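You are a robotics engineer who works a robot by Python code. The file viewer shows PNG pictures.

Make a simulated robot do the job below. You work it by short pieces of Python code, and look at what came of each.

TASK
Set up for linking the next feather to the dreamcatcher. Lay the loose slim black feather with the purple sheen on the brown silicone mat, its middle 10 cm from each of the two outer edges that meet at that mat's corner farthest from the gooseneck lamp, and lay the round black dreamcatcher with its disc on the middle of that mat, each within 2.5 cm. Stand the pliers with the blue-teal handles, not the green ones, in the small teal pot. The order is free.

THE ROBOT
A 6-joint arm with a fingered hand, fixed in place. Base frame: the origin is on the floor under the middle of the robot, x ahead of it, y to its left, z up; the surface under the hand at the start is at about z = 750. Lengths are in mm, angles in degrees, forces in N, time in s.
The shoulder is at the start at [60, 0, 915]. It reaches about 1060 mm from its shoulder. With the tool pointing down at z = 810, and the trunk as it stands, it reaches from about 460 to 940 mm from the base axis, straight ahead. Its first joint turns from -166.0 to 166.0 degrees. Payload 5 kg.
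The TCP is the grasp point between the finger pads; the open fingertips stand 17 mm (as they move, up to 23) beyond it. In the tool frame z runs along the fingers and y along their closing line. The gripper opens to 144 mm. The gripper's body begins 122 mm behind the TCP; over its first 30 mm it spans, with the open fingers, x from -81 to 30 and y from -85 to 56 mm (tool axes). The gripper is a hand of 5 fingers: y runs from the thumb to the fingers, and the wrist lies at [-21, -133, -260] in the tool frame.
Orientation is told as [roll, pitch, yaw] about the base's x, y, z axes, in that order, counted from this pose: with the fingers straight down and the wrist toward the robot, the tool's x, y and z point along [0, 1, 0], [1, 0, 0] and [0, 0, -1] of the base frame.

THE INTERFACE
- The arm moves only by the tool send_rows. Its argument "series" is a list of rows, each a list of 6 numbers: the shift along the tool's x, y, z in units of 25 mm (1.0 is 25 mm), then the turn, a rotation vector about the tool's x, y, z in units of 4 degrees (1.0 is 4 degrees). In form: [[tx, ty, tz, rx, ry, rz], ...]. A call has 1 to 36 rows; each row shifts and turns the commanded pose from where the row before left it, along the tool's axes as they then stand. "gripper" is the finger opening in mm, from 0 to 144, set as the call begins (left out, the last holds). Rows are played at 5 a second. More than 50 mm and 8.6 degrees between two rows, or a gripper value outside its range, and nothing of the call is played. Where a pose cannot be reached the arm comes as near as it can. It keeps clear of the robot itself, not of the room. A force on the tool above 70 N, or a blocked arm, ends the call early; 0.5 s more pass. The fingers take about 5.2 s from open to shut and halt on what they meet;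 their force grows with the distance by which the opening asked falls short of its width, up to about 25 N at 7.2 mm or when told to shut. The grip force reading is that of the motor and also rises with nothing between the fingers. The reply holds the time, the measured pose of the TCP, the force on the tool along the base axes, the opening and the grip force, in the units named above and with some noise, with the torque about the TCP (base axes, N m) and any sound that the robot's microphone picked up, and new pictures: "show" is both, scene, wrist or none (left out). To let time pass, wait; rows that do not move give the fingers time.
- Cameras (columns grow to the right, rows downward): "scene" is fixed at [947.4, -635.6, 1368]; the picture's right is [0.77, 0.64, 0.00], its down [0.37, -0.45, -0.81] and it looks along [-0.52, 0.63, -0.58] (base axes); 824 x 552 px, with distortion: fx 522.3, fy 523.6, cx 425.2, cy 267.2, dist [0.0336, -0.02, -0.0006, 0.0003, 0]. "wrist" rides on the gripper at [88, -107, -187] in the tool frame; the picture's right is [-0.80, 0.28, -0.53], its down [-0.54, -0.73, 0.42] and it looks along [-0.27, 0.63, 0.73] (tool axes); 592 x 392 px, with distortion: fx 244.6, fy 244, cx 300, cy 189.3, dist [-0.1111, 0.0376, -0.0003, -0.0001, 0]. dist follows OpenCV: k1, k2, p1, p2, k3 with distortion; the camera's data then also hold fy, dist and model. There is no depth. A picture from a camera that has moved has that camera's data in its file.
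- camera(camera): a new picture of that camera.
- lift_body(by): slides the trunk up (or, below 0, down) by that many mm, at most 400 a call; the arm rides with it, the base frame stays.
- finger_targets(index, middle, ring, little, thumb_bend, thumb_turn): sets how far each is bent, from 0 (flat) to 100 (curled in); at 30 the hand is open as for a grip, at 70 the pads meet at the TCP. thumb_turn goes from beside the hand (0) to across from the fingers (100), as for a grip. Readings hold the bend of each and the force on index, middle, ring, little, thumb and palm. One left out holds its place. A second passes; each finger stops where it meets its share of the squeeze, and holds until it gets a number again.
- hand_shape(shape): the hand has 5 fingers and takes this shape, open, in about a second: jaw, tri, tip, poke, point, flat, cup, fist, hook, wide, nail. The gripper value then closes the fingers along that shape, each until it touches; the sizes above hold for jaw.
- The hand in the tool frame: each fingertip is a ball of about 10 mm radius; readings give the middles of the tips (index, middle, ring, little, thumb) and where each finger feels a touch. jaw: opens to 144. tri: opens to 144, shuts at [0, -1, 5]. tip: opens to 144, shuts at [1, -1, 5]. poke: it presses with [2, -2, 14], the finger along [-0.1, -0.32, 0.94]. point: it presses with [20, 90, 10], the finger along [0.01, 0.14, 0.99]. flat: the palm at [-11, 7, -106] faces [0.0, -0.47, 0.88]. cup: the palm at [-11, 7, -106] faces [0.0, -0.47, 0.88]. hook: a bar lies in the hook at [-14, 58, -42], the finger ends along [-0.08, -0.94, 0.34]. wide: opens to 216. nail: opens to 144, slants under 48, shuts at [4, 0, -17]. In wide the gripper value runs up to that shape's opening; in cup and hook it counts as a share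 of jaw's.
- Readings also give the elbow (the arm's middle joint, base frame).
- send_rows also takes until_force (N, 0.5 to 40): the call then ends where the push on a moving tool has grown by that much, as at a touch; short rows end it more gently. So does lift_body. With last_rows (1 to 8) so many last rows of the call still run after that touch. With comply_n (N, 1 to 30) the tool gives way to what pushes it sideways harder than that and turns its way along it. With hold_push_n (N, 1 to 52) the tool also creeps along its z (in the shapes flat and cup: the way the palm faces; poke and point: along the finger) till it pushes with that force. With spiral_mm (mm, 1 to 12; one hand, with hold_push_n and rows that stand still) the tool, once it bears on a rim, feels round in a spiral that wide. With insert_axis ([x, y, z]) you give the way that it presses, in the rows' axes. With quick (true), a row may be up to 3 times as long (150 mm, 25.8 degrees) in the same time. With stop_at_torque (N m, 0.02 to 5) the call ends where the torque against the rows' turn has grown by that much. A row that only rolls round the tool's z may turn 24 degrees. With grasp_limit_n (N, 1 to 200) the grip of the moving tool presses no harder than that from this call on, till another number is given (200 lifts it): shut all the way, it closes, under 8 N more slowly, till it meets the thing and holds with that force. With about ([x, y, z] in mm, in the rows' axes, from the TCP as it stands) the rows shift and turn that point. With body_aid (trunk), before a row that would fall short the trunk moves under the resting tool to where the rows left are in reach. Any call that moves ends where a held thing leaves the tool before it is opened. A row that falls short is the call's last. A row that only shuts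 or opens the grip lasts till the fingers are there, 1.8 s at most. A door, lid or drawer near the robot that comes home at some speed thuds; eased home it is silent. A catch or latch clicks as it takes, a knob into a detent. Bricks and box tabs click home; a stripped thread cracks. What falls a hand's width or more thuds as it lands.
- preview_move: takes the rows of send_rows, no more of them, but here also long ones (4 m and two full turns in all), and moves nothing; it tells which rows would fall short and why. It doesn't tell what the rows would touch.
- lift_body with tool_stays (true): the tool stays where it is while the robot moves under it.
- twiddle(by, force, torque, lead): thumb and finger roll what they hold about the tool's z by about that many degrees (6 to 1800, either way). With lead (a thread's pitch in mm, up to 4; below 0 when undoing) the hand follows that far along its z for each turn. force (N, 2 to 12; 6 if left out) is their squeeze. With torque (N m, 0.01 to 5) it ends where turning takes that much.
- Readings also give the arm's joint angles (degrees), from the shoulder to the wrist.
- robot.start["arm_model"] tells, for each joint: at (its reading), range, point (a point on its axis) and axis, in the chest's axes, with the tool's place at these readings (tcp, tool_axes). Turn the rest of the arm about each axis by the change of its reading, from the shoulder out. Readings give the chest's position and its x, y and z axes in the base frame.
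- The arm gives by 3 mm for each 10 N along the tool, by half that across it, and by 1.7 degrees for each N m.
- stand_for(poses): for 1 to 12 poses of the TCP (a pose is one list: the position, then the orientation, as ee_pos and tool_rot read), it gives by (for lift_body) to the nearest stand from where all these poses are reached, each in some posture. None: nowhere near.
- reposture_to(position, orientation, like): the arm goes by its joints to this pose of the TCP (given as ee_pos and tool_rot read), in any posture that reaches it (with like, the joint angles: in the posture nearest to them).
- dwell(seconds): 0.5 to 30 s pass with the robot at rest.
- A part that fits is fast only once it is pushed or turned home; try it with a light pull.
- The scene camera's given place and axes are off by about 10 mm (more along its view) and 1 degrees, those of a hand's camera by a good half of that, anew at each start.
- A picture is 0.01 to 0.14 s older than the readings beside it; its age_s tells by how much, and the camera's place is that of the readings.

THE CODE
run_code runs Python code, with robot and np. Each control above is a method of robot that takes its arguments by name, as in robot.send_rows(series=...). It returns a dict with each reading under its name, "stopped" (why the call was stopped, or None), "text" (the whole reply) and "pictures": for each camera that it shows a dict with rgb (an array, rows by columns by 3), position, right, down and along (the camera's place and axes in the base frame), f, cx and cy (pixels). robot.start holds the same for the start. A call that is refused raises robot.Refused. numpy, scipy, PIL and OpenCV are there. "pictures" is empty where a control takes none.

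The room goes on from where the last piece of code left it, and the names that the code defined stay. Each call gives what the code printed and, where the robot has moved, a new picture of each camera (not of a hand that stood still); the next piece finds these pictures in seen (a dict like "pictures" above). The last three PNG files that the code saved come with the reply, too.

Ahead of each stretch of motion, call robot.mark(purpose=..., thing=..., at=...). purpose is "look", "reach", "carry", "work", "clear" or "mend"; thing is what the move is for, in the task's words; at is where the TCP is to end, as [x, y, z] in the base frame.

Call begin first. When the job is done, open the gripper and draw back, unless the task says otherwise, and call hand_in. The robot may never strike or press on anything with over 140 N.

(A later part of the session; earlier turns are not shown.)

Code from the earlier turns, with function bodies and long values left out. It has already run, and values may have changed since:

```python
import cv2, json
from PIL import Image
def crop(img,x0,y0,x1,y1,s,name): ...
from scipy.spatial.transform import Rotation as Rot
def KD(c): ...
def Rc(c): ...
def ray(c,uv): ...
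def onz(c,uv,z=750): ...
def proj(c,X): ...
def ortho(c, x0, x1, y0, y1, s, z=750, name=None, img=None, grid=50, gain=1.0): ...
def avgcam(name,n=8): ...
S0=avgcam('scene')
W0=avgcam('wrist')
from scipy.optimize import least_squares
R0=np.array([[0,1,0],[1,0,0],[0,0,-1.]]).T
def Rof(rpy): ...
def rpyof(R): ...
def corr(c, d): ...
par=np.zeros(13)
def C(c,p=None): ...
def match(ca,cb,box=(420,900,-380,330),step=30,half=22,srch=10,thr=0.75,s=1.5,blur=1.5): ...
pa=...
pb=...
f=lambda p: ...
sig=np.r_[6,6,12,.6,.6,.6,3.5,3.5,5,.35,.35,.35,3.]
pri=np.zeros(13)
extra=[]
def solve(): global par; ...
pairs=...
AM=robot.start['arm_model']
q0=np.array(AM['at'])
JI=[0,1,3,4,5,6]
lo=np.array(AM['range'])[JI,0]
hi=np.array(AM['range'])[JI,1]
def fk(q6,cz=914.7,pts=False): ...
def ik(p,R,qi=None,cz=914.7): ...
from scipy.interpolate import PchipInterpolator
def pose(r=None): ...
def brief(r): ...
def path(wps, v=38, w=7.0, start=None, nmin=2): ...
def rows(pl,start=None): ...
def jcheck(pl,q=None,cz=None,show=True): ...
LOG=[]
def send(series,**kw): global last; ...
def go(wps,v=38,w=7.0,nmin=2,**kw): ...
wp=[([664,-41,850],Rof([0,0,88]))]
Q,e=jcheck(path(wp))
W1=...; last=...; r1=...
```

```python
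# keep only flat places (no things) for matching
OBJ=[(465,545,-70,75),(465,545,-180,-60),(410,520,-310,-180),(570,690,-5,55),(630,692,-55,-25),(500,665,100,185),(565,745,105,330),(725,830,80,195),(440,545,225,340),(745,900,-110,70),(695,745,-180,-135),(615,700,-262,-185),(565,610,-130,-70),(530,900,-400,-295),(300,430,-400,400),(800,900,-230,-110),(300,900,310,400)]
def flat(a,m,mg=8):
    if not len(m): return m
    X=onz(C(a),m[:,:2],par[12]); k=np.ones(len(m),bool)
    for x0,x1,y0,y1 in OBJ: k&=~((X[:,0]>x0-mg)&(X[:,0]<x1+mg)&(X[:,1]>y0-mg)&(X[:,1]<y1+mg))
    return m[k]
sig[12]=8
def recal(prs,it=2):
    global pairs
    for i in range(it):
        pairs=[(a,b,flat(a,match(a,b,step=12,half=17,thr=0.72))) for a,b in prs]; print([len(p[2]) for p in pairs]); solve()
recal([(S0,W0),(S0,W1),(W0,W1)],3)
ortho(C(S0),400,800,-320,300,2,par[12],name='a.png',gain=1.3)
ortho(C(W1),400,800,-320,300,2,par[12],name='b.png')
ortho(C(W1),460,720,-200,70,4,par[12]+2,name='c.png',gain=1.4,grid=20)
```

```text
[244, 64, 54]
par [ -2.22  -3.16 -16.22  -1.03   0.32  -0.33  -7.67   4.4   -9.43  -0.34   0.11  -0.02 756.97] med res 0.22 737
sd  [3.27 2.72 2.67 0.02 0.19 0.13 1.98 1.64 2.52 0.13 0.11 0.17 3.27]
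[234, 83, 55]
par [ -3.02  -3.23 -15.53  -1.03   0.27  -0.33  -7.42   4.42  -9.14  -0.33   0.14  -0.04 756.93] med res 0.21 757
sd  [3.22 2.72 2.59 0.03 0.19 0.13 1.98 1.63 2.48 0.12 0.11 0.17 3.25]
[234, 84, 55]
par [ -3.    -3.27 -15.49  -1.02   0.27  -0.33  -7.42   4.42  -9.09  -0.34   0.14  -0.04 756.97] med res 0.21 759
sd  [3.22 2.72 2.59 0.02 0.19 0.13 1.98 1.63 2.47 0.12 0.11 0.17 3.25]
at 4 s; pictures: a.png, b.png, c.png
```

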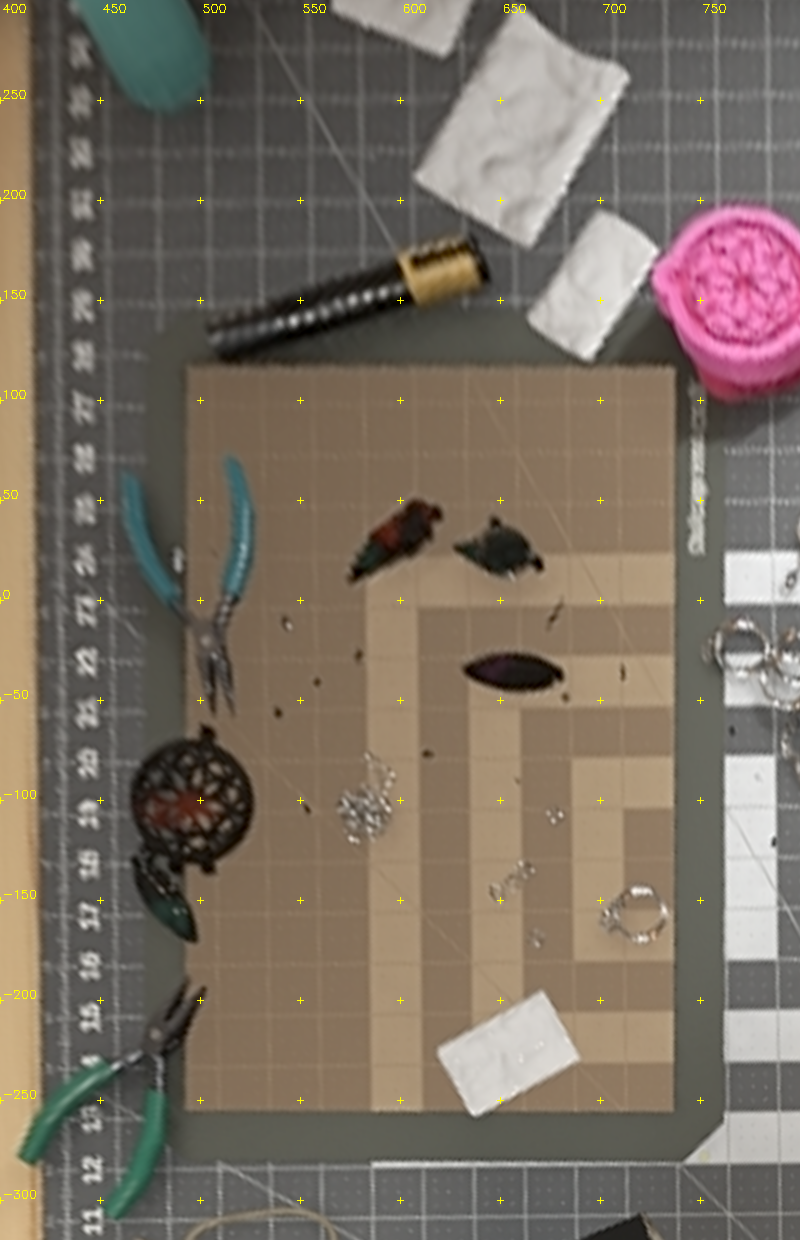

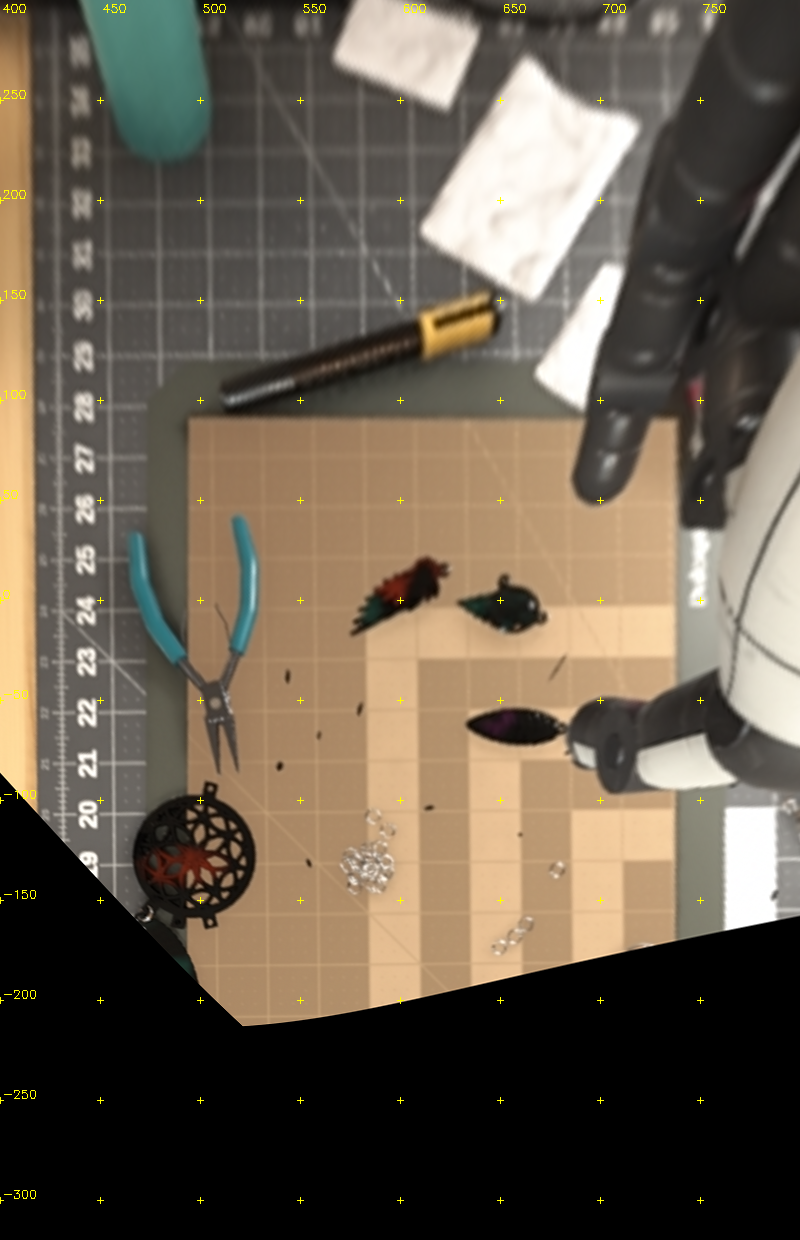

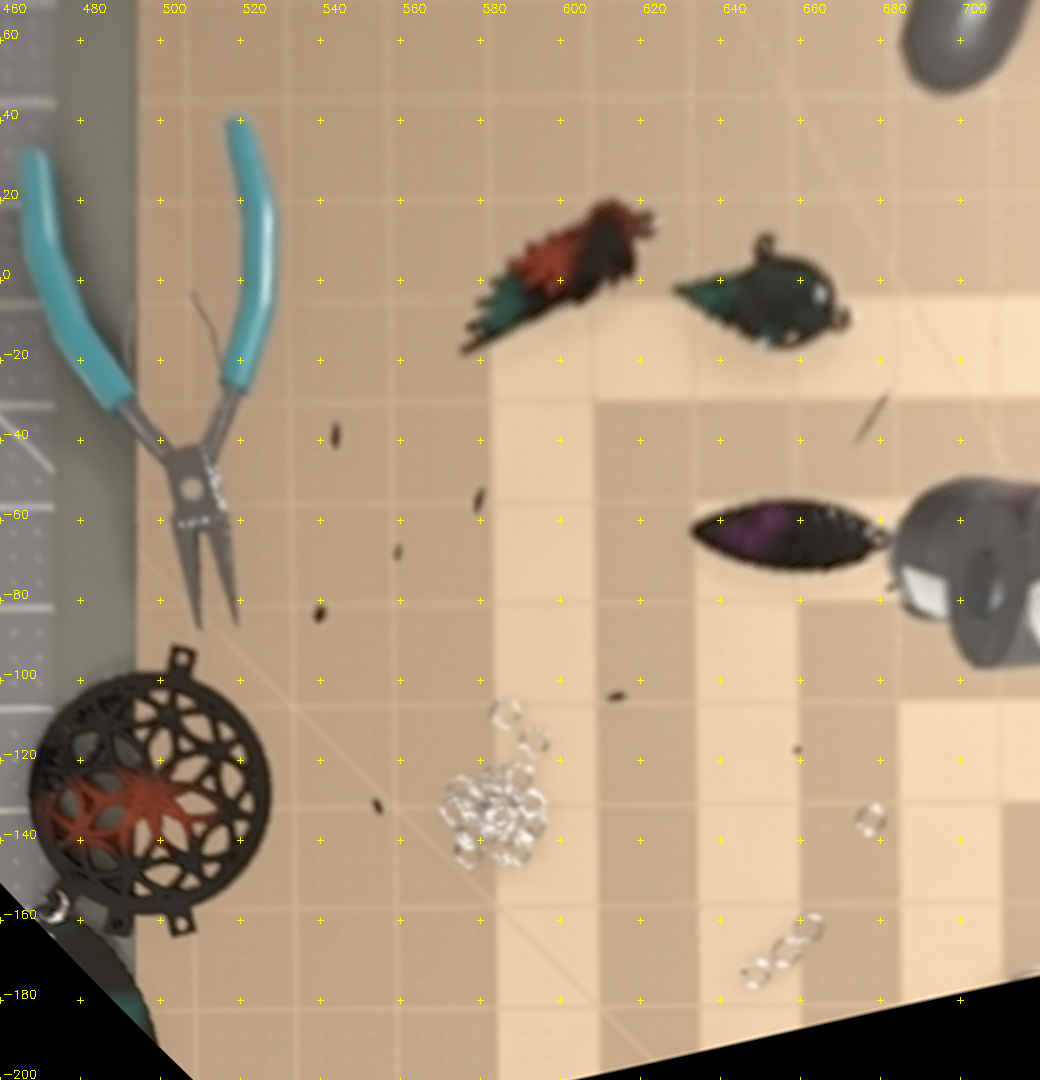

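```python
g=lambda c,p:proj(C(c),np.c_[400+np.array(p)[:,0]/2,300-np.array(p)[:,1]/2,np.full(len(p),par[12])])
mS=g(S0,[[187,365],[358,656],[317,682],[278,713],[427,753],[307,808],[418,605],[555,614],[573,758]])
mW=g(W1,[[188,418],[360,709],[319,735],[280,766],[429,807],[309,863],[417,658],[558,667],[572,811]])
pairs=[pairs[0],(S0,W1,np.repeat(np.c_[mS,mW],5,0))]
par=pri.copy(); par[3]=-1; solve(); solve()
OBJ=[(a-3,b+3,c-8,d) for a,b,c,d in OBJ]
recal([(S0,W0),(S0,W1),(W0,W1)],3)
ortho(C(S0),400,800,-320,300,2,par[12],name='a.png',gain=1.3)
ortho(C(W1),400,800,-320,300,2,par[12],name='b.png')
ortho(C(W1),460,720,-200,70,4,par[12]+2,name='c.png',gain=1.4,grid=20)
```

```text
par [ -3.06   7.97 -24.81  -1.02   0.03  -0.52   4.9    0.38   6.27  -0.15   0.01  -0.28 755.93] med res 0.22 571
sd  [3.32 2.76 3.7  0.03 0.19 0.13 1.98 1.65 2.68 0.13 0.12 0.17 3.3 ]
par [ -3.06   7.97 -24.81  -1.02   0.03  -0.52   4.9    0.38   6.27  -0.15   0.01  -0.28 755.93] med res 0.22 571
sd  [3.32 2.76 3.7  0.03 0.19 0.13 1.98 1.65 2.68 0.13 0.12 0.17 3.3 ]
[188, 126, 82]
par [ -5.27   8.99 -27.13  -1.07  -0.    -0.46   4.59   0.99   4.26  -0.16   0.04  -0.2  755.27] med res 0.2 805
sd  [3.29 2.73 2.59 0.03 0.19 0.13 1.96 1.6  2.47 0.13 0.11 0.17 3.24]
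[191, 128, 83]
par [ -5.32   8.93 -26.84  -1.07  -0.01  -0.45   4.68   1.04   4.38  -0.17   0.05  -0.2  755.35] med res 0.19 817
sd  [3.29 2.73 2.59 0.03 0.19 0.13 1.96 1.6  2.46 0.13 0.11 0.17 3.24]
[190, 128, 83]
par [ -5.32   8.94 -26.86  -1.07  -0.01  -0.45   4.69   1.04   4.38  -0.17   0.05  -0.2  755.35] med res 0.19 815
sd  [3.29 2.73 2.59 0.03 0.19 0.13 1.96 1.6  2.47 0.13 0.11 0.17 3.24]
at 4 s; pictures: a.png, b.png, c.png
```

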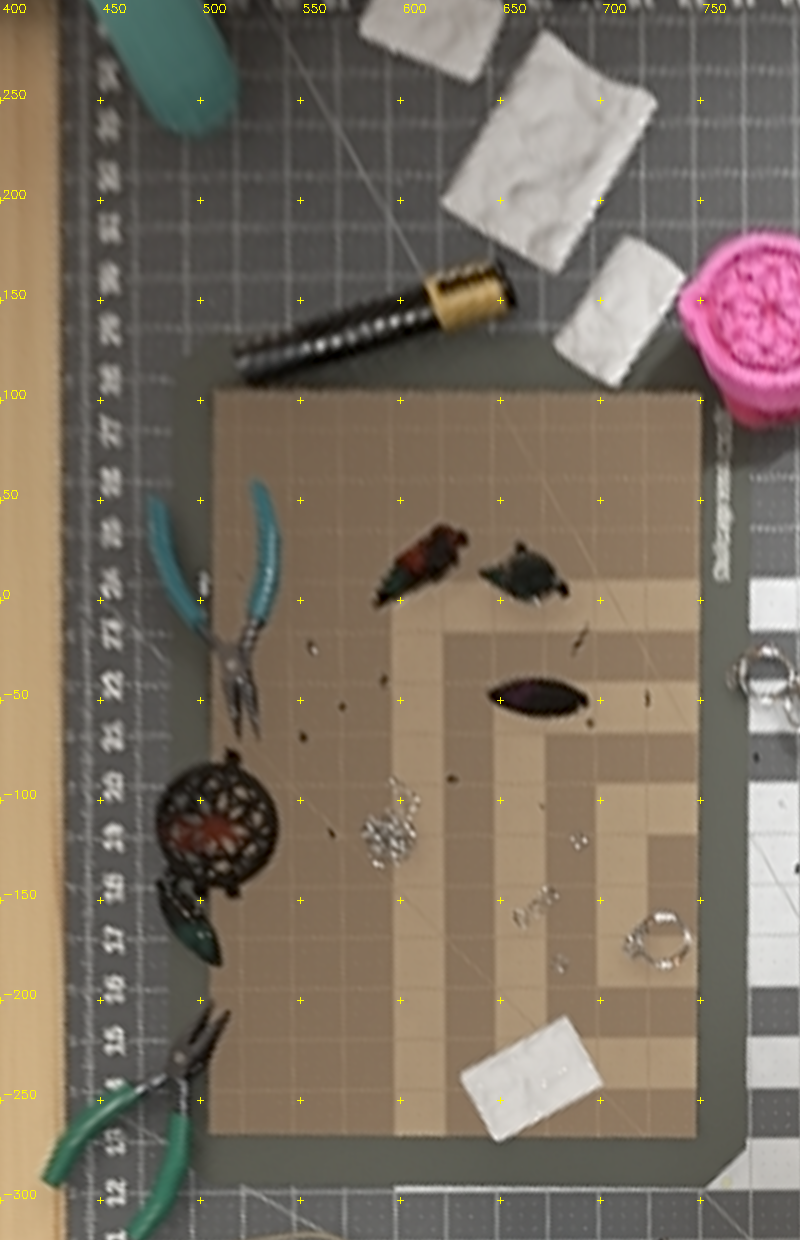

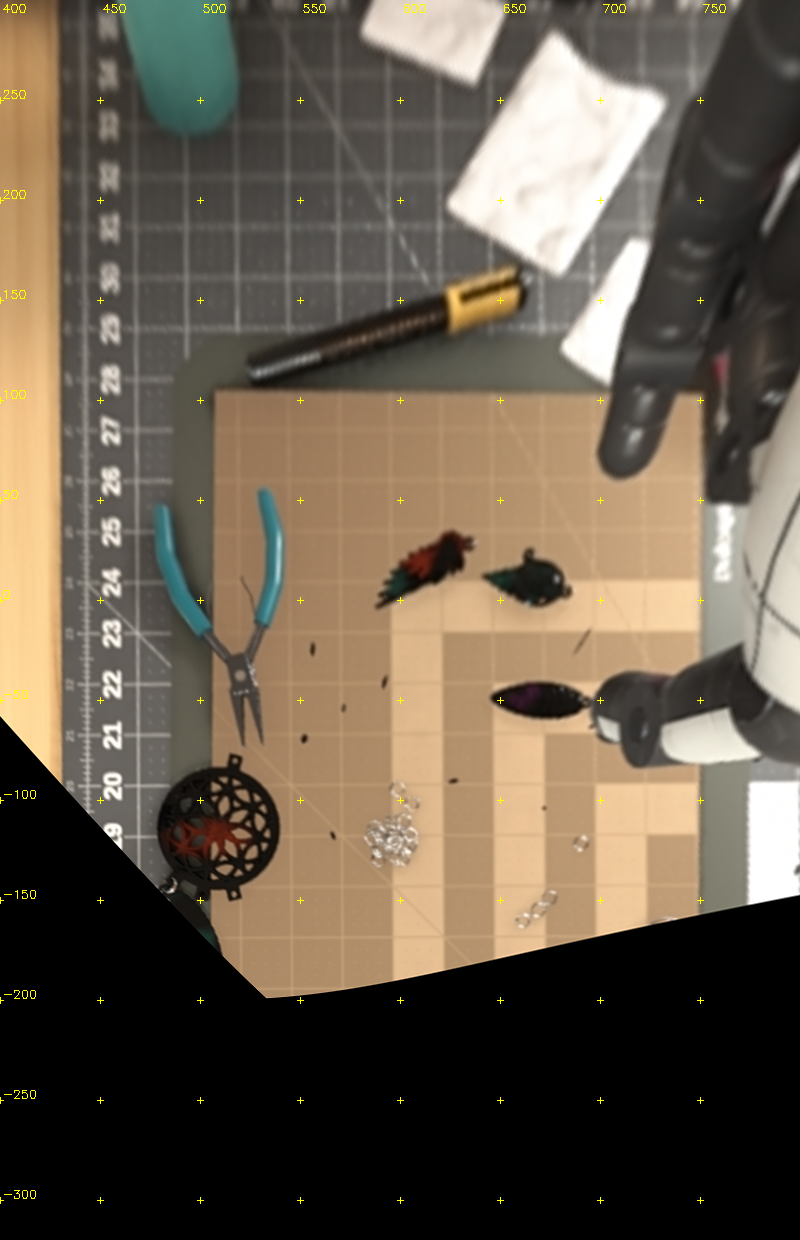

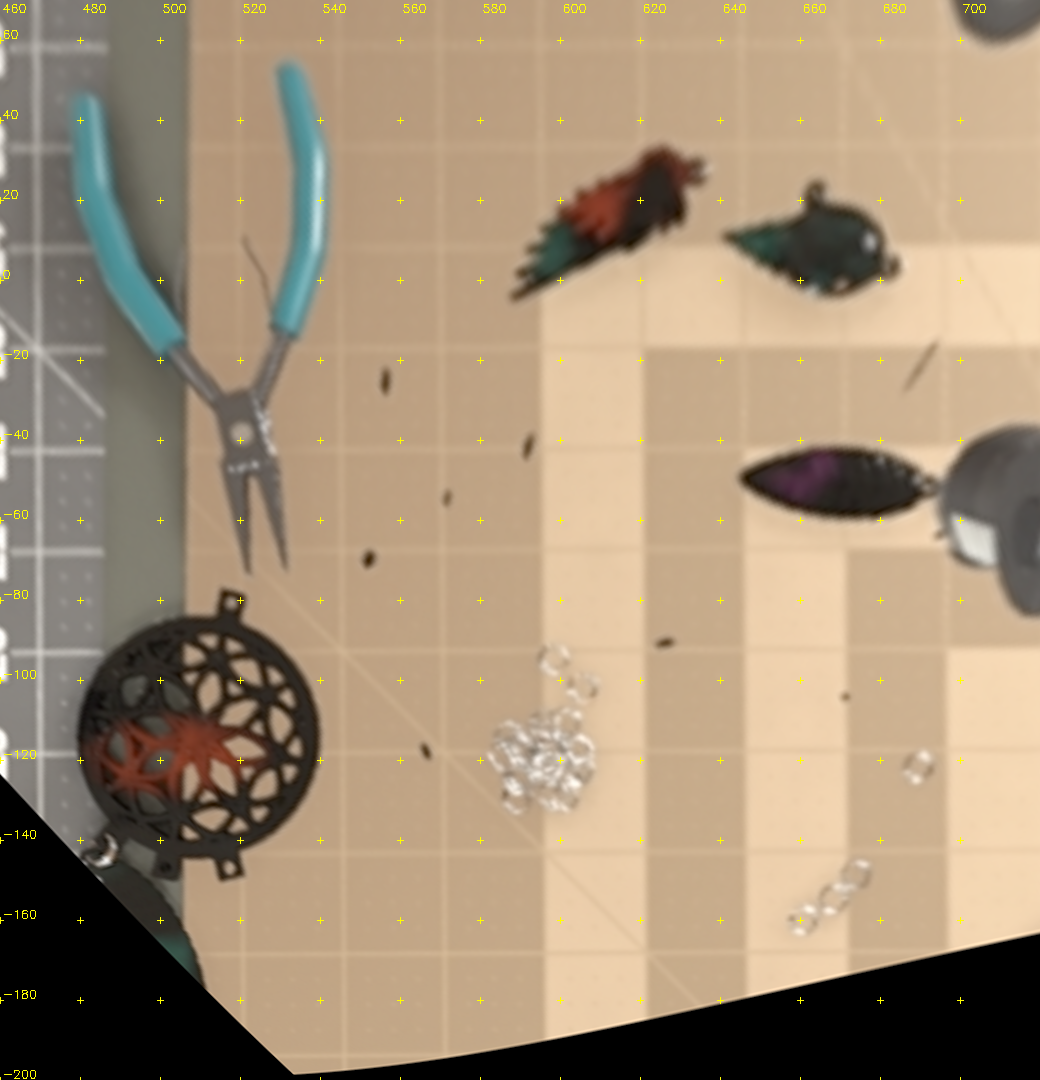

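```python
robot.mark(purpose='reach',thing='slim black feather with the purple sheen',at=[672,-50,750])
go([([672,-50.5,778],Rof([0,0,88]))],v=16,gripper=28)
W2=avgcam('wrist'); S2=avgcam('scene'); r2=last
def tips(r=None):
    r=last if r is None else r
    p,R=pose(r); return p+np.array(r['fingertips'])@R.T
def over(c,pts,box,s,name,rad=10,gain=1.3):
    x0,y0,x1,y1=box; c=C(c)
    im=cv2.resize(c['rgb'][y0:y1,x0:x1],None,fx=s,fy=s,interpolation=cv2.INTER_CUBIC)
    im=(255*(im/255.)**(1/gain)).astype(np.uint8).copy()
    for X in pts:
        u=(proj(c,X)[0]-[x0,y0]+.5)*s; rr=rad*c['f']/((X-c['position'])@c['along'])*s
        cv2.circle(im,(int(u[0]),int(u[1])),max(1,int(rr)),(0,255,0),1); cv2.drawMarker(im,(int(u[0]),int(u[1])),(0,255,0),0,6)
    Image.fromarray(im).save(name)
print(tips())
recal([(S0,W0),(S0,W1),(W0,W1),(W1,W2),(S0,W2)],2)
over(W2,tips()[[0,4]],(230,190,390,320),6,'a.png')
over(S2,tips()[[0,4]],(470,290,580,380),8,'b.png')
ortho(C(W2),460,720,-200,70,4,par[12]+2,name='c.png',gain=1.4,grid=20)
```

```text
stopped None | clock 7.0 | ee_pos [671.1, -52.4, 776.2] | tool_rot [0.0, 0.2, 87.9] | wrist_force [-0.2, -0.3, 0.4] | ft_torque [-0.04, -0.04, 0.03] | finger_gap 27.3 | grip_force 0.0 | bend [71.0, 93.0, 95.0, 96.0, 48.0, 100.0] | finger forces [0.1, 0.0, 0.1, 0.0, 0.0, 0.1] | fingertips [[2.9, 25.3, -15.2], [-13.2, -5.1, -67.2], [-34.4, -10.0, -77.8], [-52.1, -11.3, -88.0], [3.1, -25.3, -16.7]] | joint angles [16.5, 40.3, 0.0, 72.1, 6.9, 96.5, -144.2] | {"joints allow a turn about the tool's z of": [80.0, -20.0]}
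[[669.13097208 -26.95785665 791.31159392]
 [684.1128486  -57.74582648 843.41739292]
 [705.12041332 -63.38237634 854.03443253]
 [722.76219405 -65.29450825 864.23890823]
 [667.0771379  -77.5110041  792.98821174]]
[190, 128, 83, 107, 108]
par [ -1.61  10.53 -15.16  -0.97   0.01  -0.42   3.82   3.21  12.72  -0.31   0.2   -0.2  752.27] med res 0.31 1245
sd  [2.79 2.7  2.01 0.02 0.16 0.11 1.91 1.51 2.31 0.1  0.1  0.14 3.22]
[186, 122, 82, 106, 104]
par [ -1.56   9.99 -15.64  -0.95   0.01  -0.45   3.63   3.02  12.53  -0.29   0.16  -0.22 752.47] med res 0.29 1213
sd  [2.8  2.7  2.02 0.02 0.16 0.11 1.91 1.51 2.31 0.1  0.1  0.14 3.22]
at 7 s; pictures: scene, wrist, a.png, b.png, c.png
```

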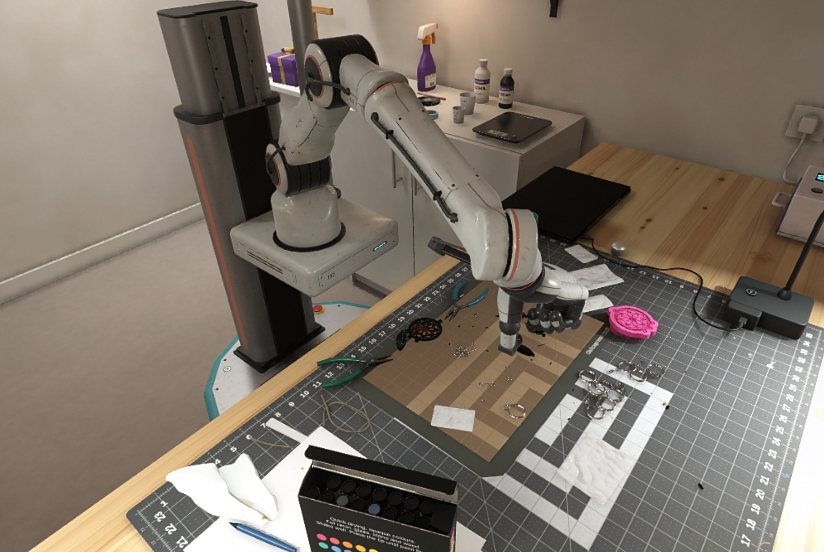

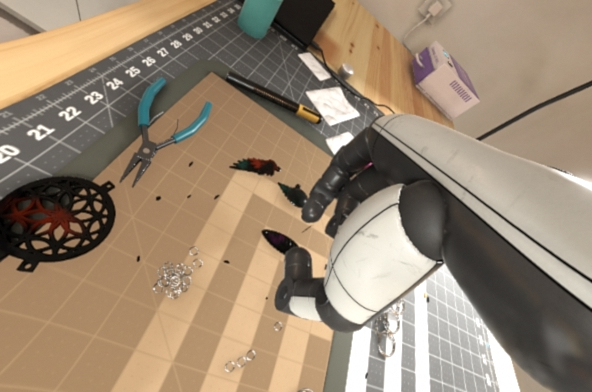

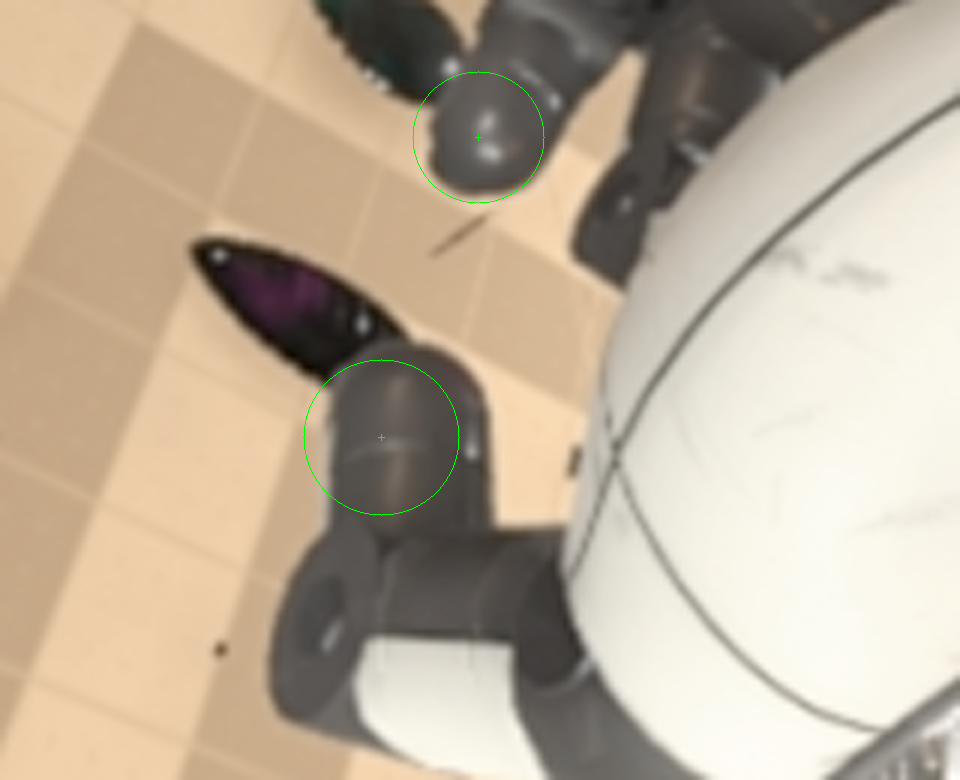

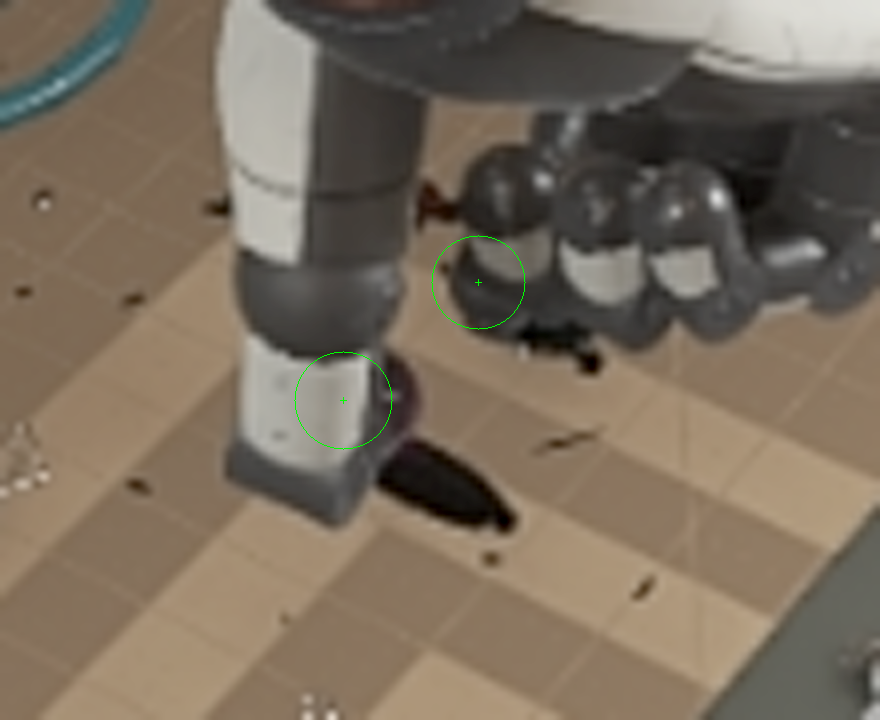

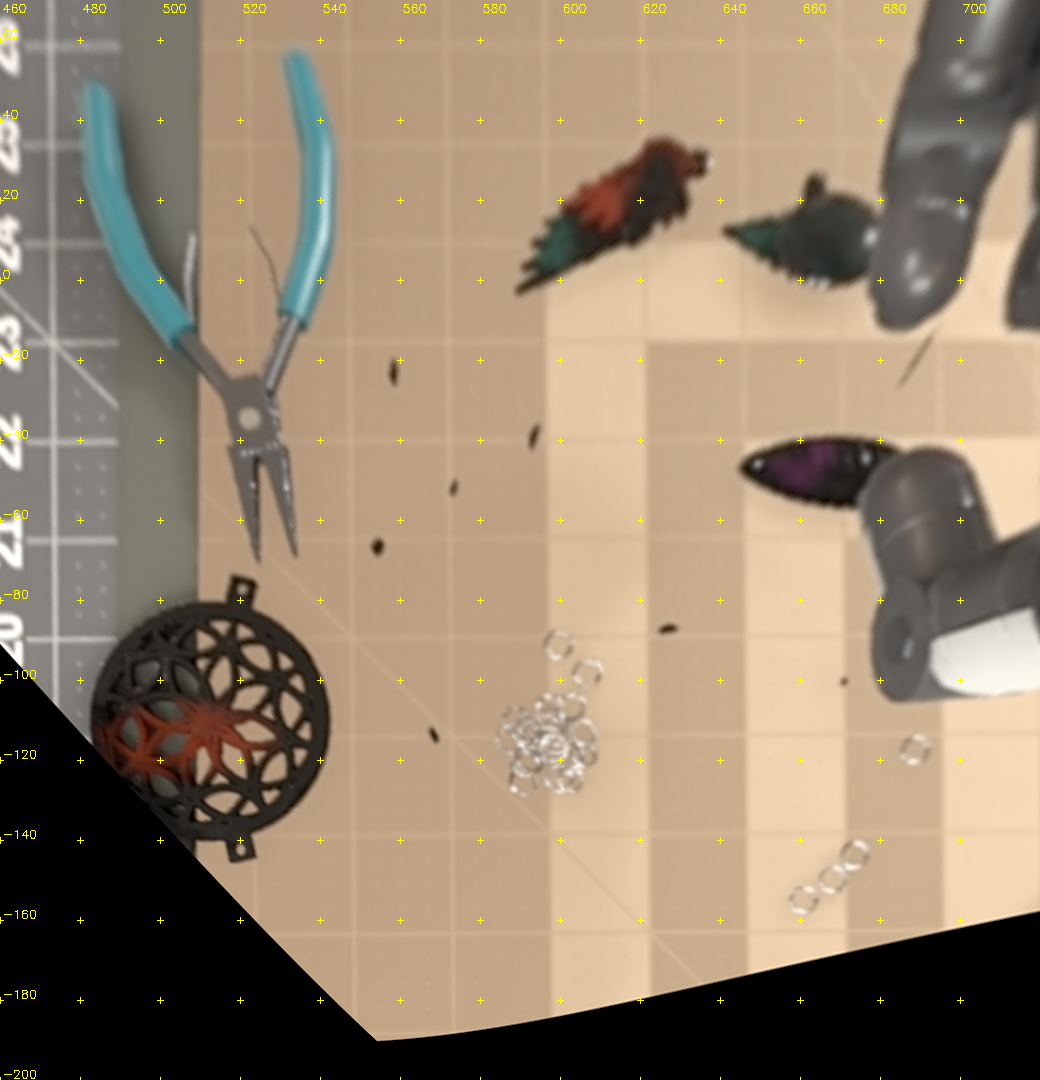

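```python
def C(c,p=None,dv=None):
    p=par if p is None else p
    if c['f']>400: return corr(c,p[:6])
    d=c.get('dv',np.zeros(6)) if dv is None else dv
    return corr(c,p[6:12]+d)
sv=np.r_[.8,.8,.8,.12,.12,.12]
def solve():
    global par
    vs=[]
    for a,b,m in pairs:
        for c in(a,b):
            if c['f']<400 and not any(c is k for k in vs): vs.append(c)
    ix={id(c):13+6*i for i,c in enumerate(vs)}; n=13+6*len(vs)
    sg=np.r_[sig,np.tile(sv,len(vs))]; pr=np.r_[pri,np.zeros(n-13)]
    def res(p):
        cc=lambda c:C(c,p,p[ix[id(c)]:ix[id(c)]+6] if id(c) in ix else None)
        o=[(p-pr)/sg]
        for a,b,m in pairs:
            if len(m): o.append(((onz(cc(a),m[:,:2],p[12])-onz(cc(b),m[:,2:],p[12]))[:,:2]/0.6).ravel())
        o=np.concatenate(o); o[n:]=np.sign(o[n:])*np.sqrt(2*np.log1p(o[n:]**2/2)); return o
    s=least_squares(res,np.r_[par,np.concatenate([c.get('dv',np.zeros(6)) for c in vs])],x_scale=sg); par=s.x[:13]
    for c in vs: c['dv']=s.x[ix[id(c)]:ix[id(c)]+6]
    print('par',par.round(2),'med res',np.median(abs(s.fun[n:])).round(2))
    print('sd ',np.sqrt(np.diag(np.linalg.inv(s.jac.T@s.jac)))[:13].round(2)); print(s.x[13:].reshape(-1,6).round(2))
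recal([(S0,W0),(S0,W1),(W0,W1),(W1,W2),(S0,W2)],1)
a=ortho(C(W1),630,710,-90,-10,6,par[12]+2,gain=1.4,grid=10); b=ortho(C(W2),630,710,-90,-10,6,par[12]+2,gain=1.4,grid=10)
Image.fromarray(np.hstack([a,b])).save('c.png')
over(W2,tips()[[0,4]],(230,190,390,320),6,'a.png')
over(W1,tips(r1)[[0,4]],(230,170,390,320),6,'b.png')
```

```text
[186, 122, 82, 106, 104]
par [ -3.06   7.34 -19.25  -1.07  -0.    -0.5    4.2   -0.32   6.3   -0.14  -0.03  -0.17 756.68] med res 0.18
sd  [3.42 2.79 4.57 0.02 0.19 0.13 2.02 1.79 2.75 0.14 0.12 0.18 3.34]
[[-0.32  0.49  0.51  0.03  0.08 -0.1 ]
 [ 0.2  -0.78  0.13 -0.03 -0.03  0.03]
 [ 0.34  0.27 -0.49 -0.02 -0.05  0.05]]
at 7 s; pictures: c.png, a.png, b.png
```

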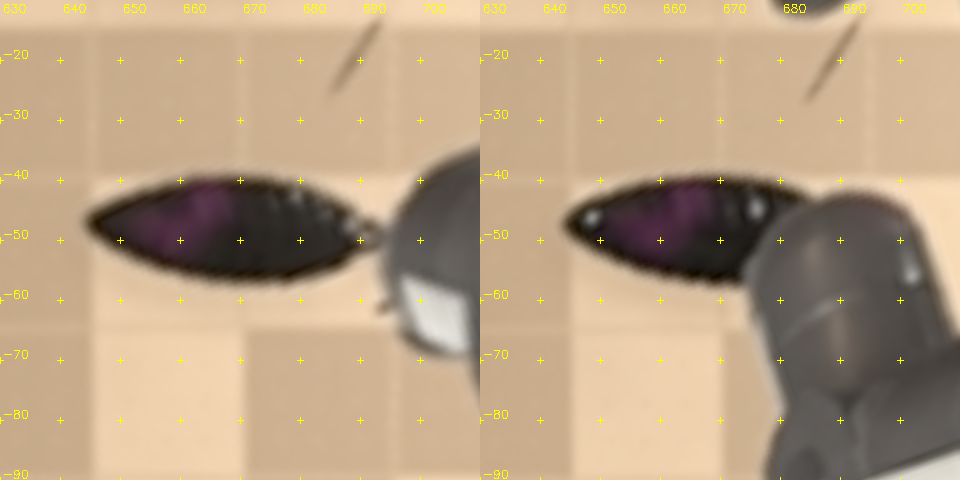

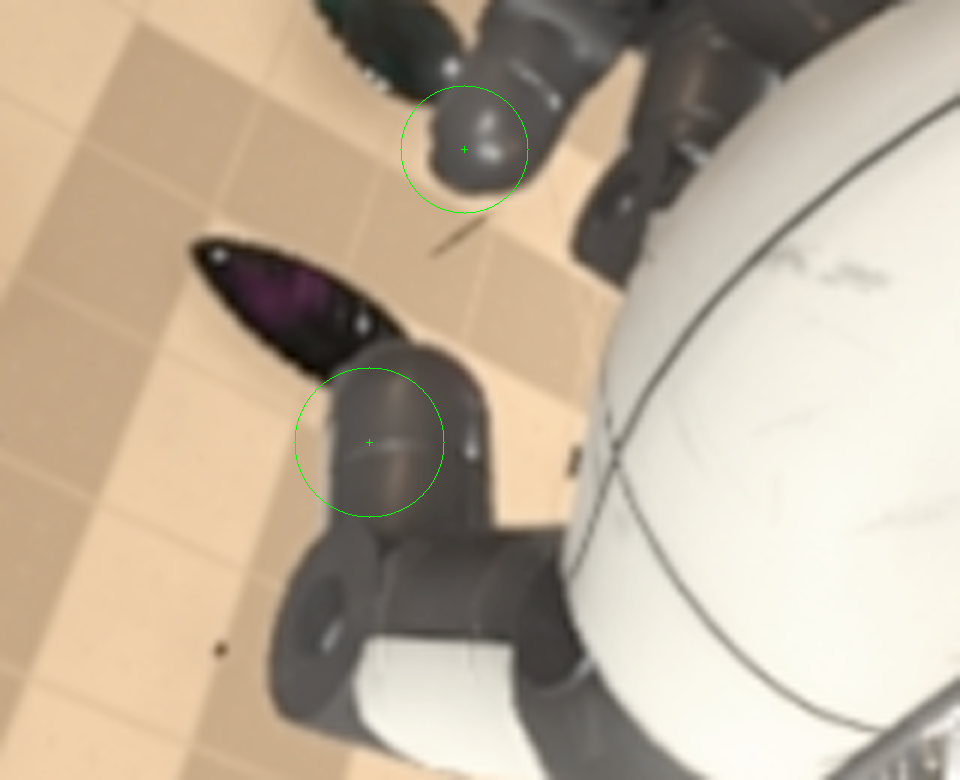

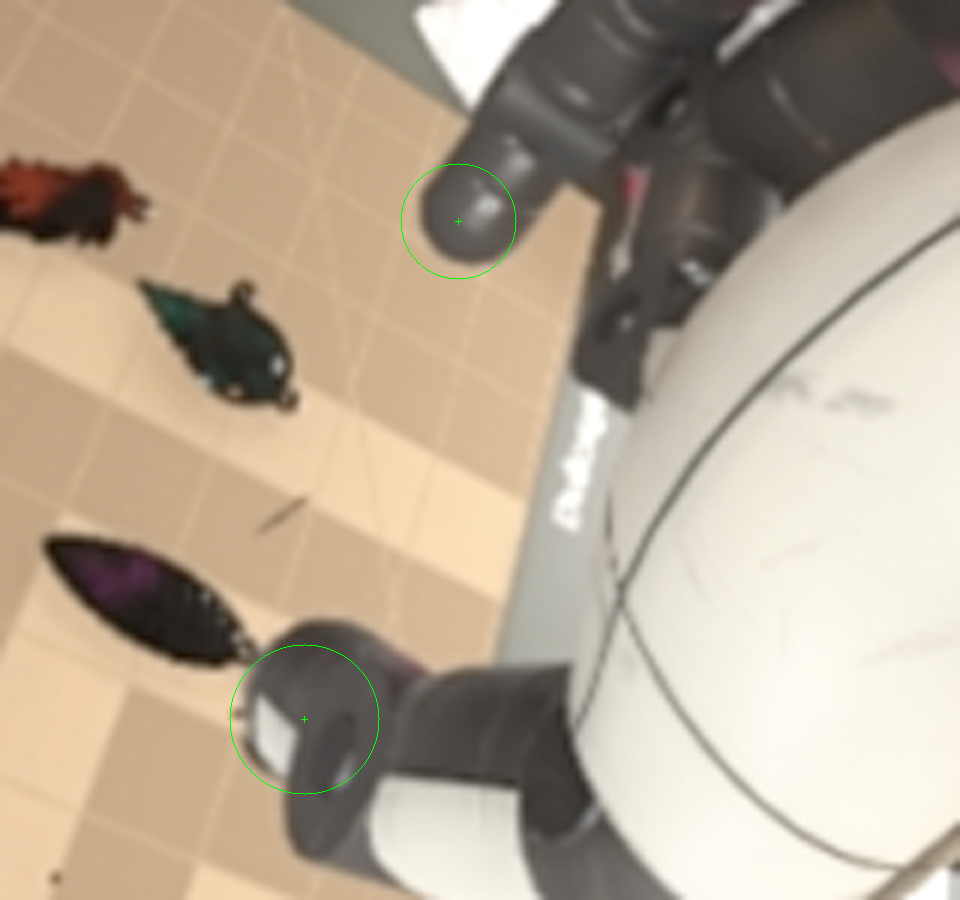

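```python
def shifts(ds):
    p,R=pose(); return [[float(x) for x in np.r_[R.T@np.array(d,float)/25,0,0,0]] for d in ds]
send(shifts([[0.1,1.7,-5],[0.1,1.7,-5],[0,0,-5],[0,0,-3]]+[[0,0,-1.6]]*12),until_force=2.5)
W3=avgcam('wrist',4); S3=avgcam('scene',4); r3=last
print(tips()); print(last['text'])
over(W3,tips()[[0,4]],(230,190,390,320),6,'a.png')
over(S3,tips()[[0,4]],(470,290,580,380),8,'b.png')
```

```text
stopped stopped in row 14: the force on the tool changed by as much as was asked; the commanded pose now lies on the row's line, as far along as the tool got | clock 10.4 | ee_pos [670.0, -49.1, 749.2] | tool_rot [0.0, 0.1, 87.9] | wrist_force [-0.8, 1.1, 0.8] | ft_torque [0.01, 0.01, 0.01] | finger_gap 27.5 | grip_force 0.0 | bend [71.0, 93.0, 95.0, 96.0, 48.0, 100.0] | finger forces [1.3, 0.1, 0.1, 0.1, 0.1, 0.0] | fingertips [[2.4, 24.2, -15.3], [-13.2, -5.1, -67.2], [-34.4, -10.0, -77.8], [-52.1, -11.3, -88.0], [3.1, -25.3, -16.7]] | joint angles [16.3, 41.9, 0.0, 73.7, 8.9, 93.0, -144.5] | {'touch': [[8.3, 19.2, -5.1], None, None, None, None], "joints allow a turn about the tool's z of": [80.0, -20.0], 'stopped in row 14': "the force on the tool changed by as much as was asked; the commanded pose now lies on the row's line, as far along as the tool got"}
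[[668.48936677 -24.80165921 764.45773975]
 [683.00854996 -54.5630567  816.40879882]
 [704.01543594 -60.21811694 827.01733479]
 [721.6565641  -62.14804513 837.21958818]
 [665.97606561 -74.24024695 765.94413137]]
clock: 10.4
ee_pos: [670.0, -49.1, 749.2]
tool_rot: [0.0, 0.1, 87.9]
wrist_force: [-0.8, 1.1, 0.8]
ft_torque: [0.01, 0.01, 0.01]
finger_gap: 27.5
grip_force: 0.0
shape: nail
bend: [71.0, 93.0, 95.0, 96.0, 48.0, 100.0]
finger forces: [1.3, 0.1, 0.1, 0.1, 0.1, 0.0]
fingertips: [[2.4, 24.2, -15.3], [-13.2, -5.1, -67.2], [-34.4, -10.0, -77.8], [-52.1, -11.3, -88.0], [3.1, -25.3, -16.7]]
touch: [[8.3, 19.2, -5.1], -, -, -, -]
joint angles: [16.3, 41.9, 0.0, 73.7, 8.9, 93.0, -144.5]
elbow: [313.6, -77.0, 1151.6]
joints allow a turn about the tool's z of: [80.0, -20.0]
trunk travel left (down, up): [-324.0, 266.0]
chest position: [0.7, -1.1, 915.6]
chest axes: [[1.0, 0.0, -0.0015], [0.0, 1.0, 0.0], [0.0015, 0.0, 1.0]]
stopped in row 14: the force on the tool changed by as much as was asked; the commanded pose now lies on the row's line, as far along as the tool got
at 10 s; pictures: scene, wrist, a.png, b.png
```

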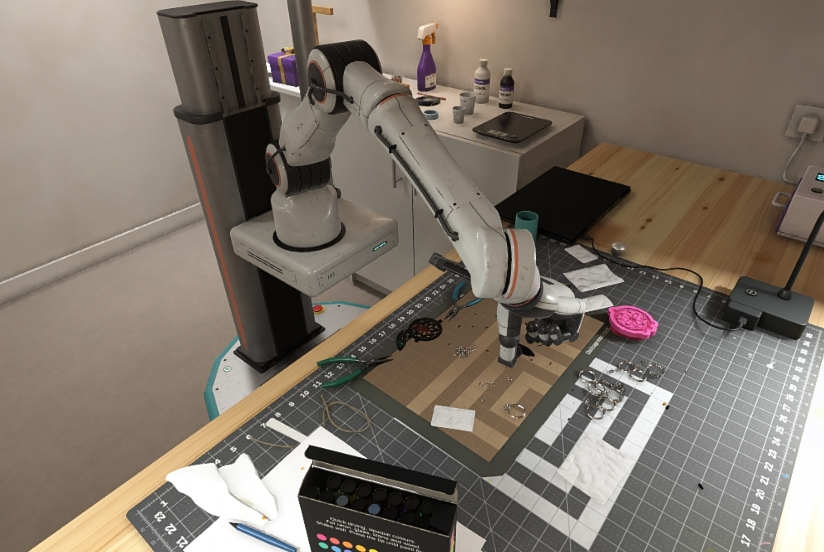

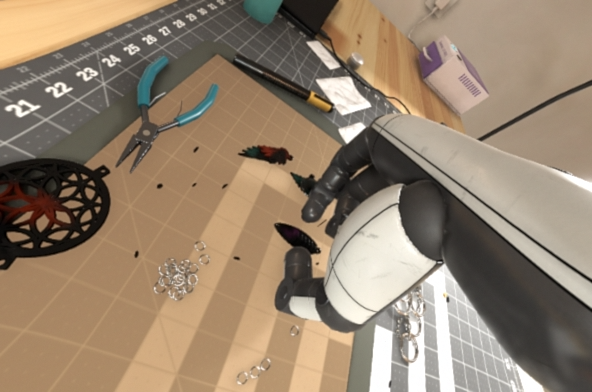

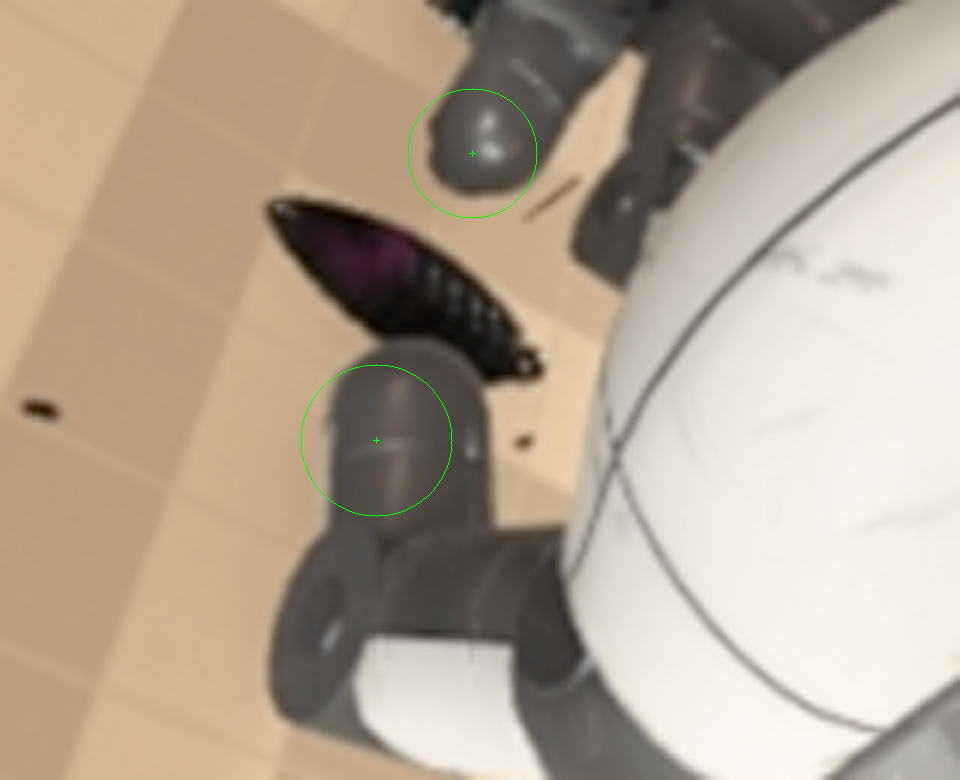

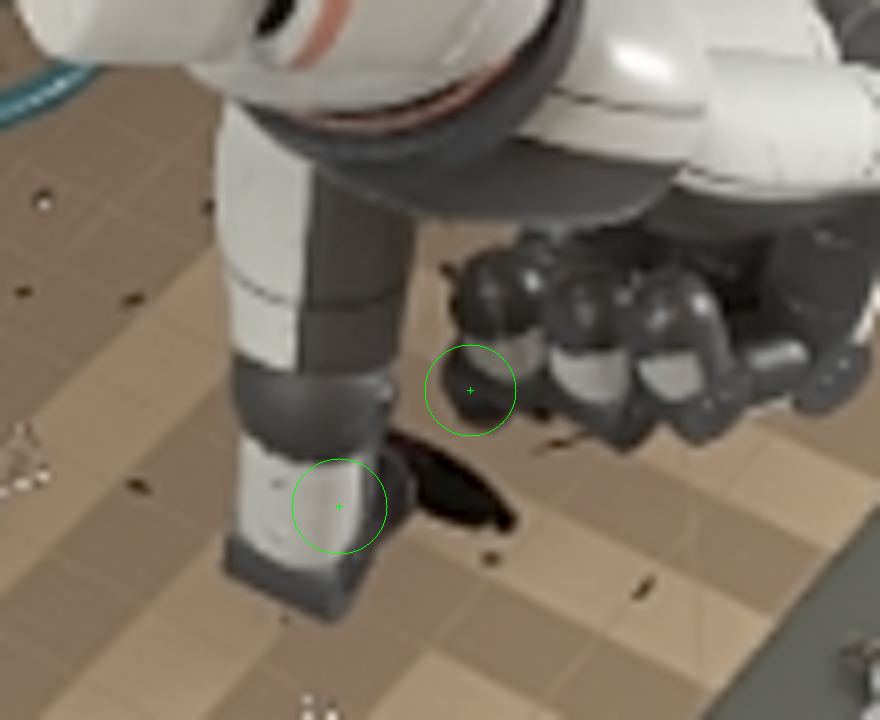

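```python
Z=[[0.]*6]
send(Z*2,hold_push_n=3)
send(Z*7,gripper=0,grasp_limit_n=5,hold_push_n=3)
W4=avgcam('wrist',4)
over(W4,tips()[[0,4]],(230,190,390,320),6,'a.png')
```

```text
stopped None | clock 10.9 | ee_pos [669.6, -49.0, 749.1] | tool_rot [0.0, 0.1, 87.9] | wrist_force [-0.1, -0.1, 1.5] | ft_torque [0.02, 0.01, -0.05] | finger_gap 27.3 | grip_force 0.0 | bend [71.0, 93.0, 95.0, 96.0, 48.0, 100.0] | finger forces [1.8, 0.1, 0.0, 0.1, 0.0, 0.0] | fingertips [[2.4, 24.2, -15.3], [-13.2, -5.1, -67.2], [-34.4, -10.0, -77.8], [-52.1, -11.3, -88.0], [3.1, -25.3, -16.7]] | joint angles [16.3, 41.8, 0.0, 73.9, 8.9, 92.9, -144.5] | {'mean force': [0.82, 0.26, 1.61], 'touch': [[8.1, 19.5, -5.0], None, None, None, None], "joints allow a turn about the tool's z of": [80.0, -20.0]}
stopped None | clock 13.5 | ee_pos [670.2, -49.1, 749.4] | tool_rot [0.0, 0.1, 88.0] | wrist_force [-1.7, -0.5, 3.2] | ft_torque [0.05, 0.02, 0.02] | finger_gap 10.4 | grip_force 5.6 | bend [74.0, 100.0, 100.0, 100.0, 51.0, 100.0] | finger forces [8.1, 0.0, 0.0, 0.0, 5.8, 0.0] | fingertips [[4.3, 14.0, -16.1], [-12.0, -4.4, -81.3], [-35.2, -6.8, -90.4], [-51.6, -8.9, -98.0], [2.6, -18.8, -18.1]] | joint angles [16.3, 41.8, 0.0, 73.9, 8.9, 92.8, -144.5] | {'mean force': [-0.83, -0.46, 2.38], 'touch': [[0.5, 7.6, -7.3], None, None, None, [-2.5, -9.6, -6.6]], "joints allow a turn about the tool's z of": [80.0, -20.0]}
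at 14 s; pictures: scene, wrist, a.png
```

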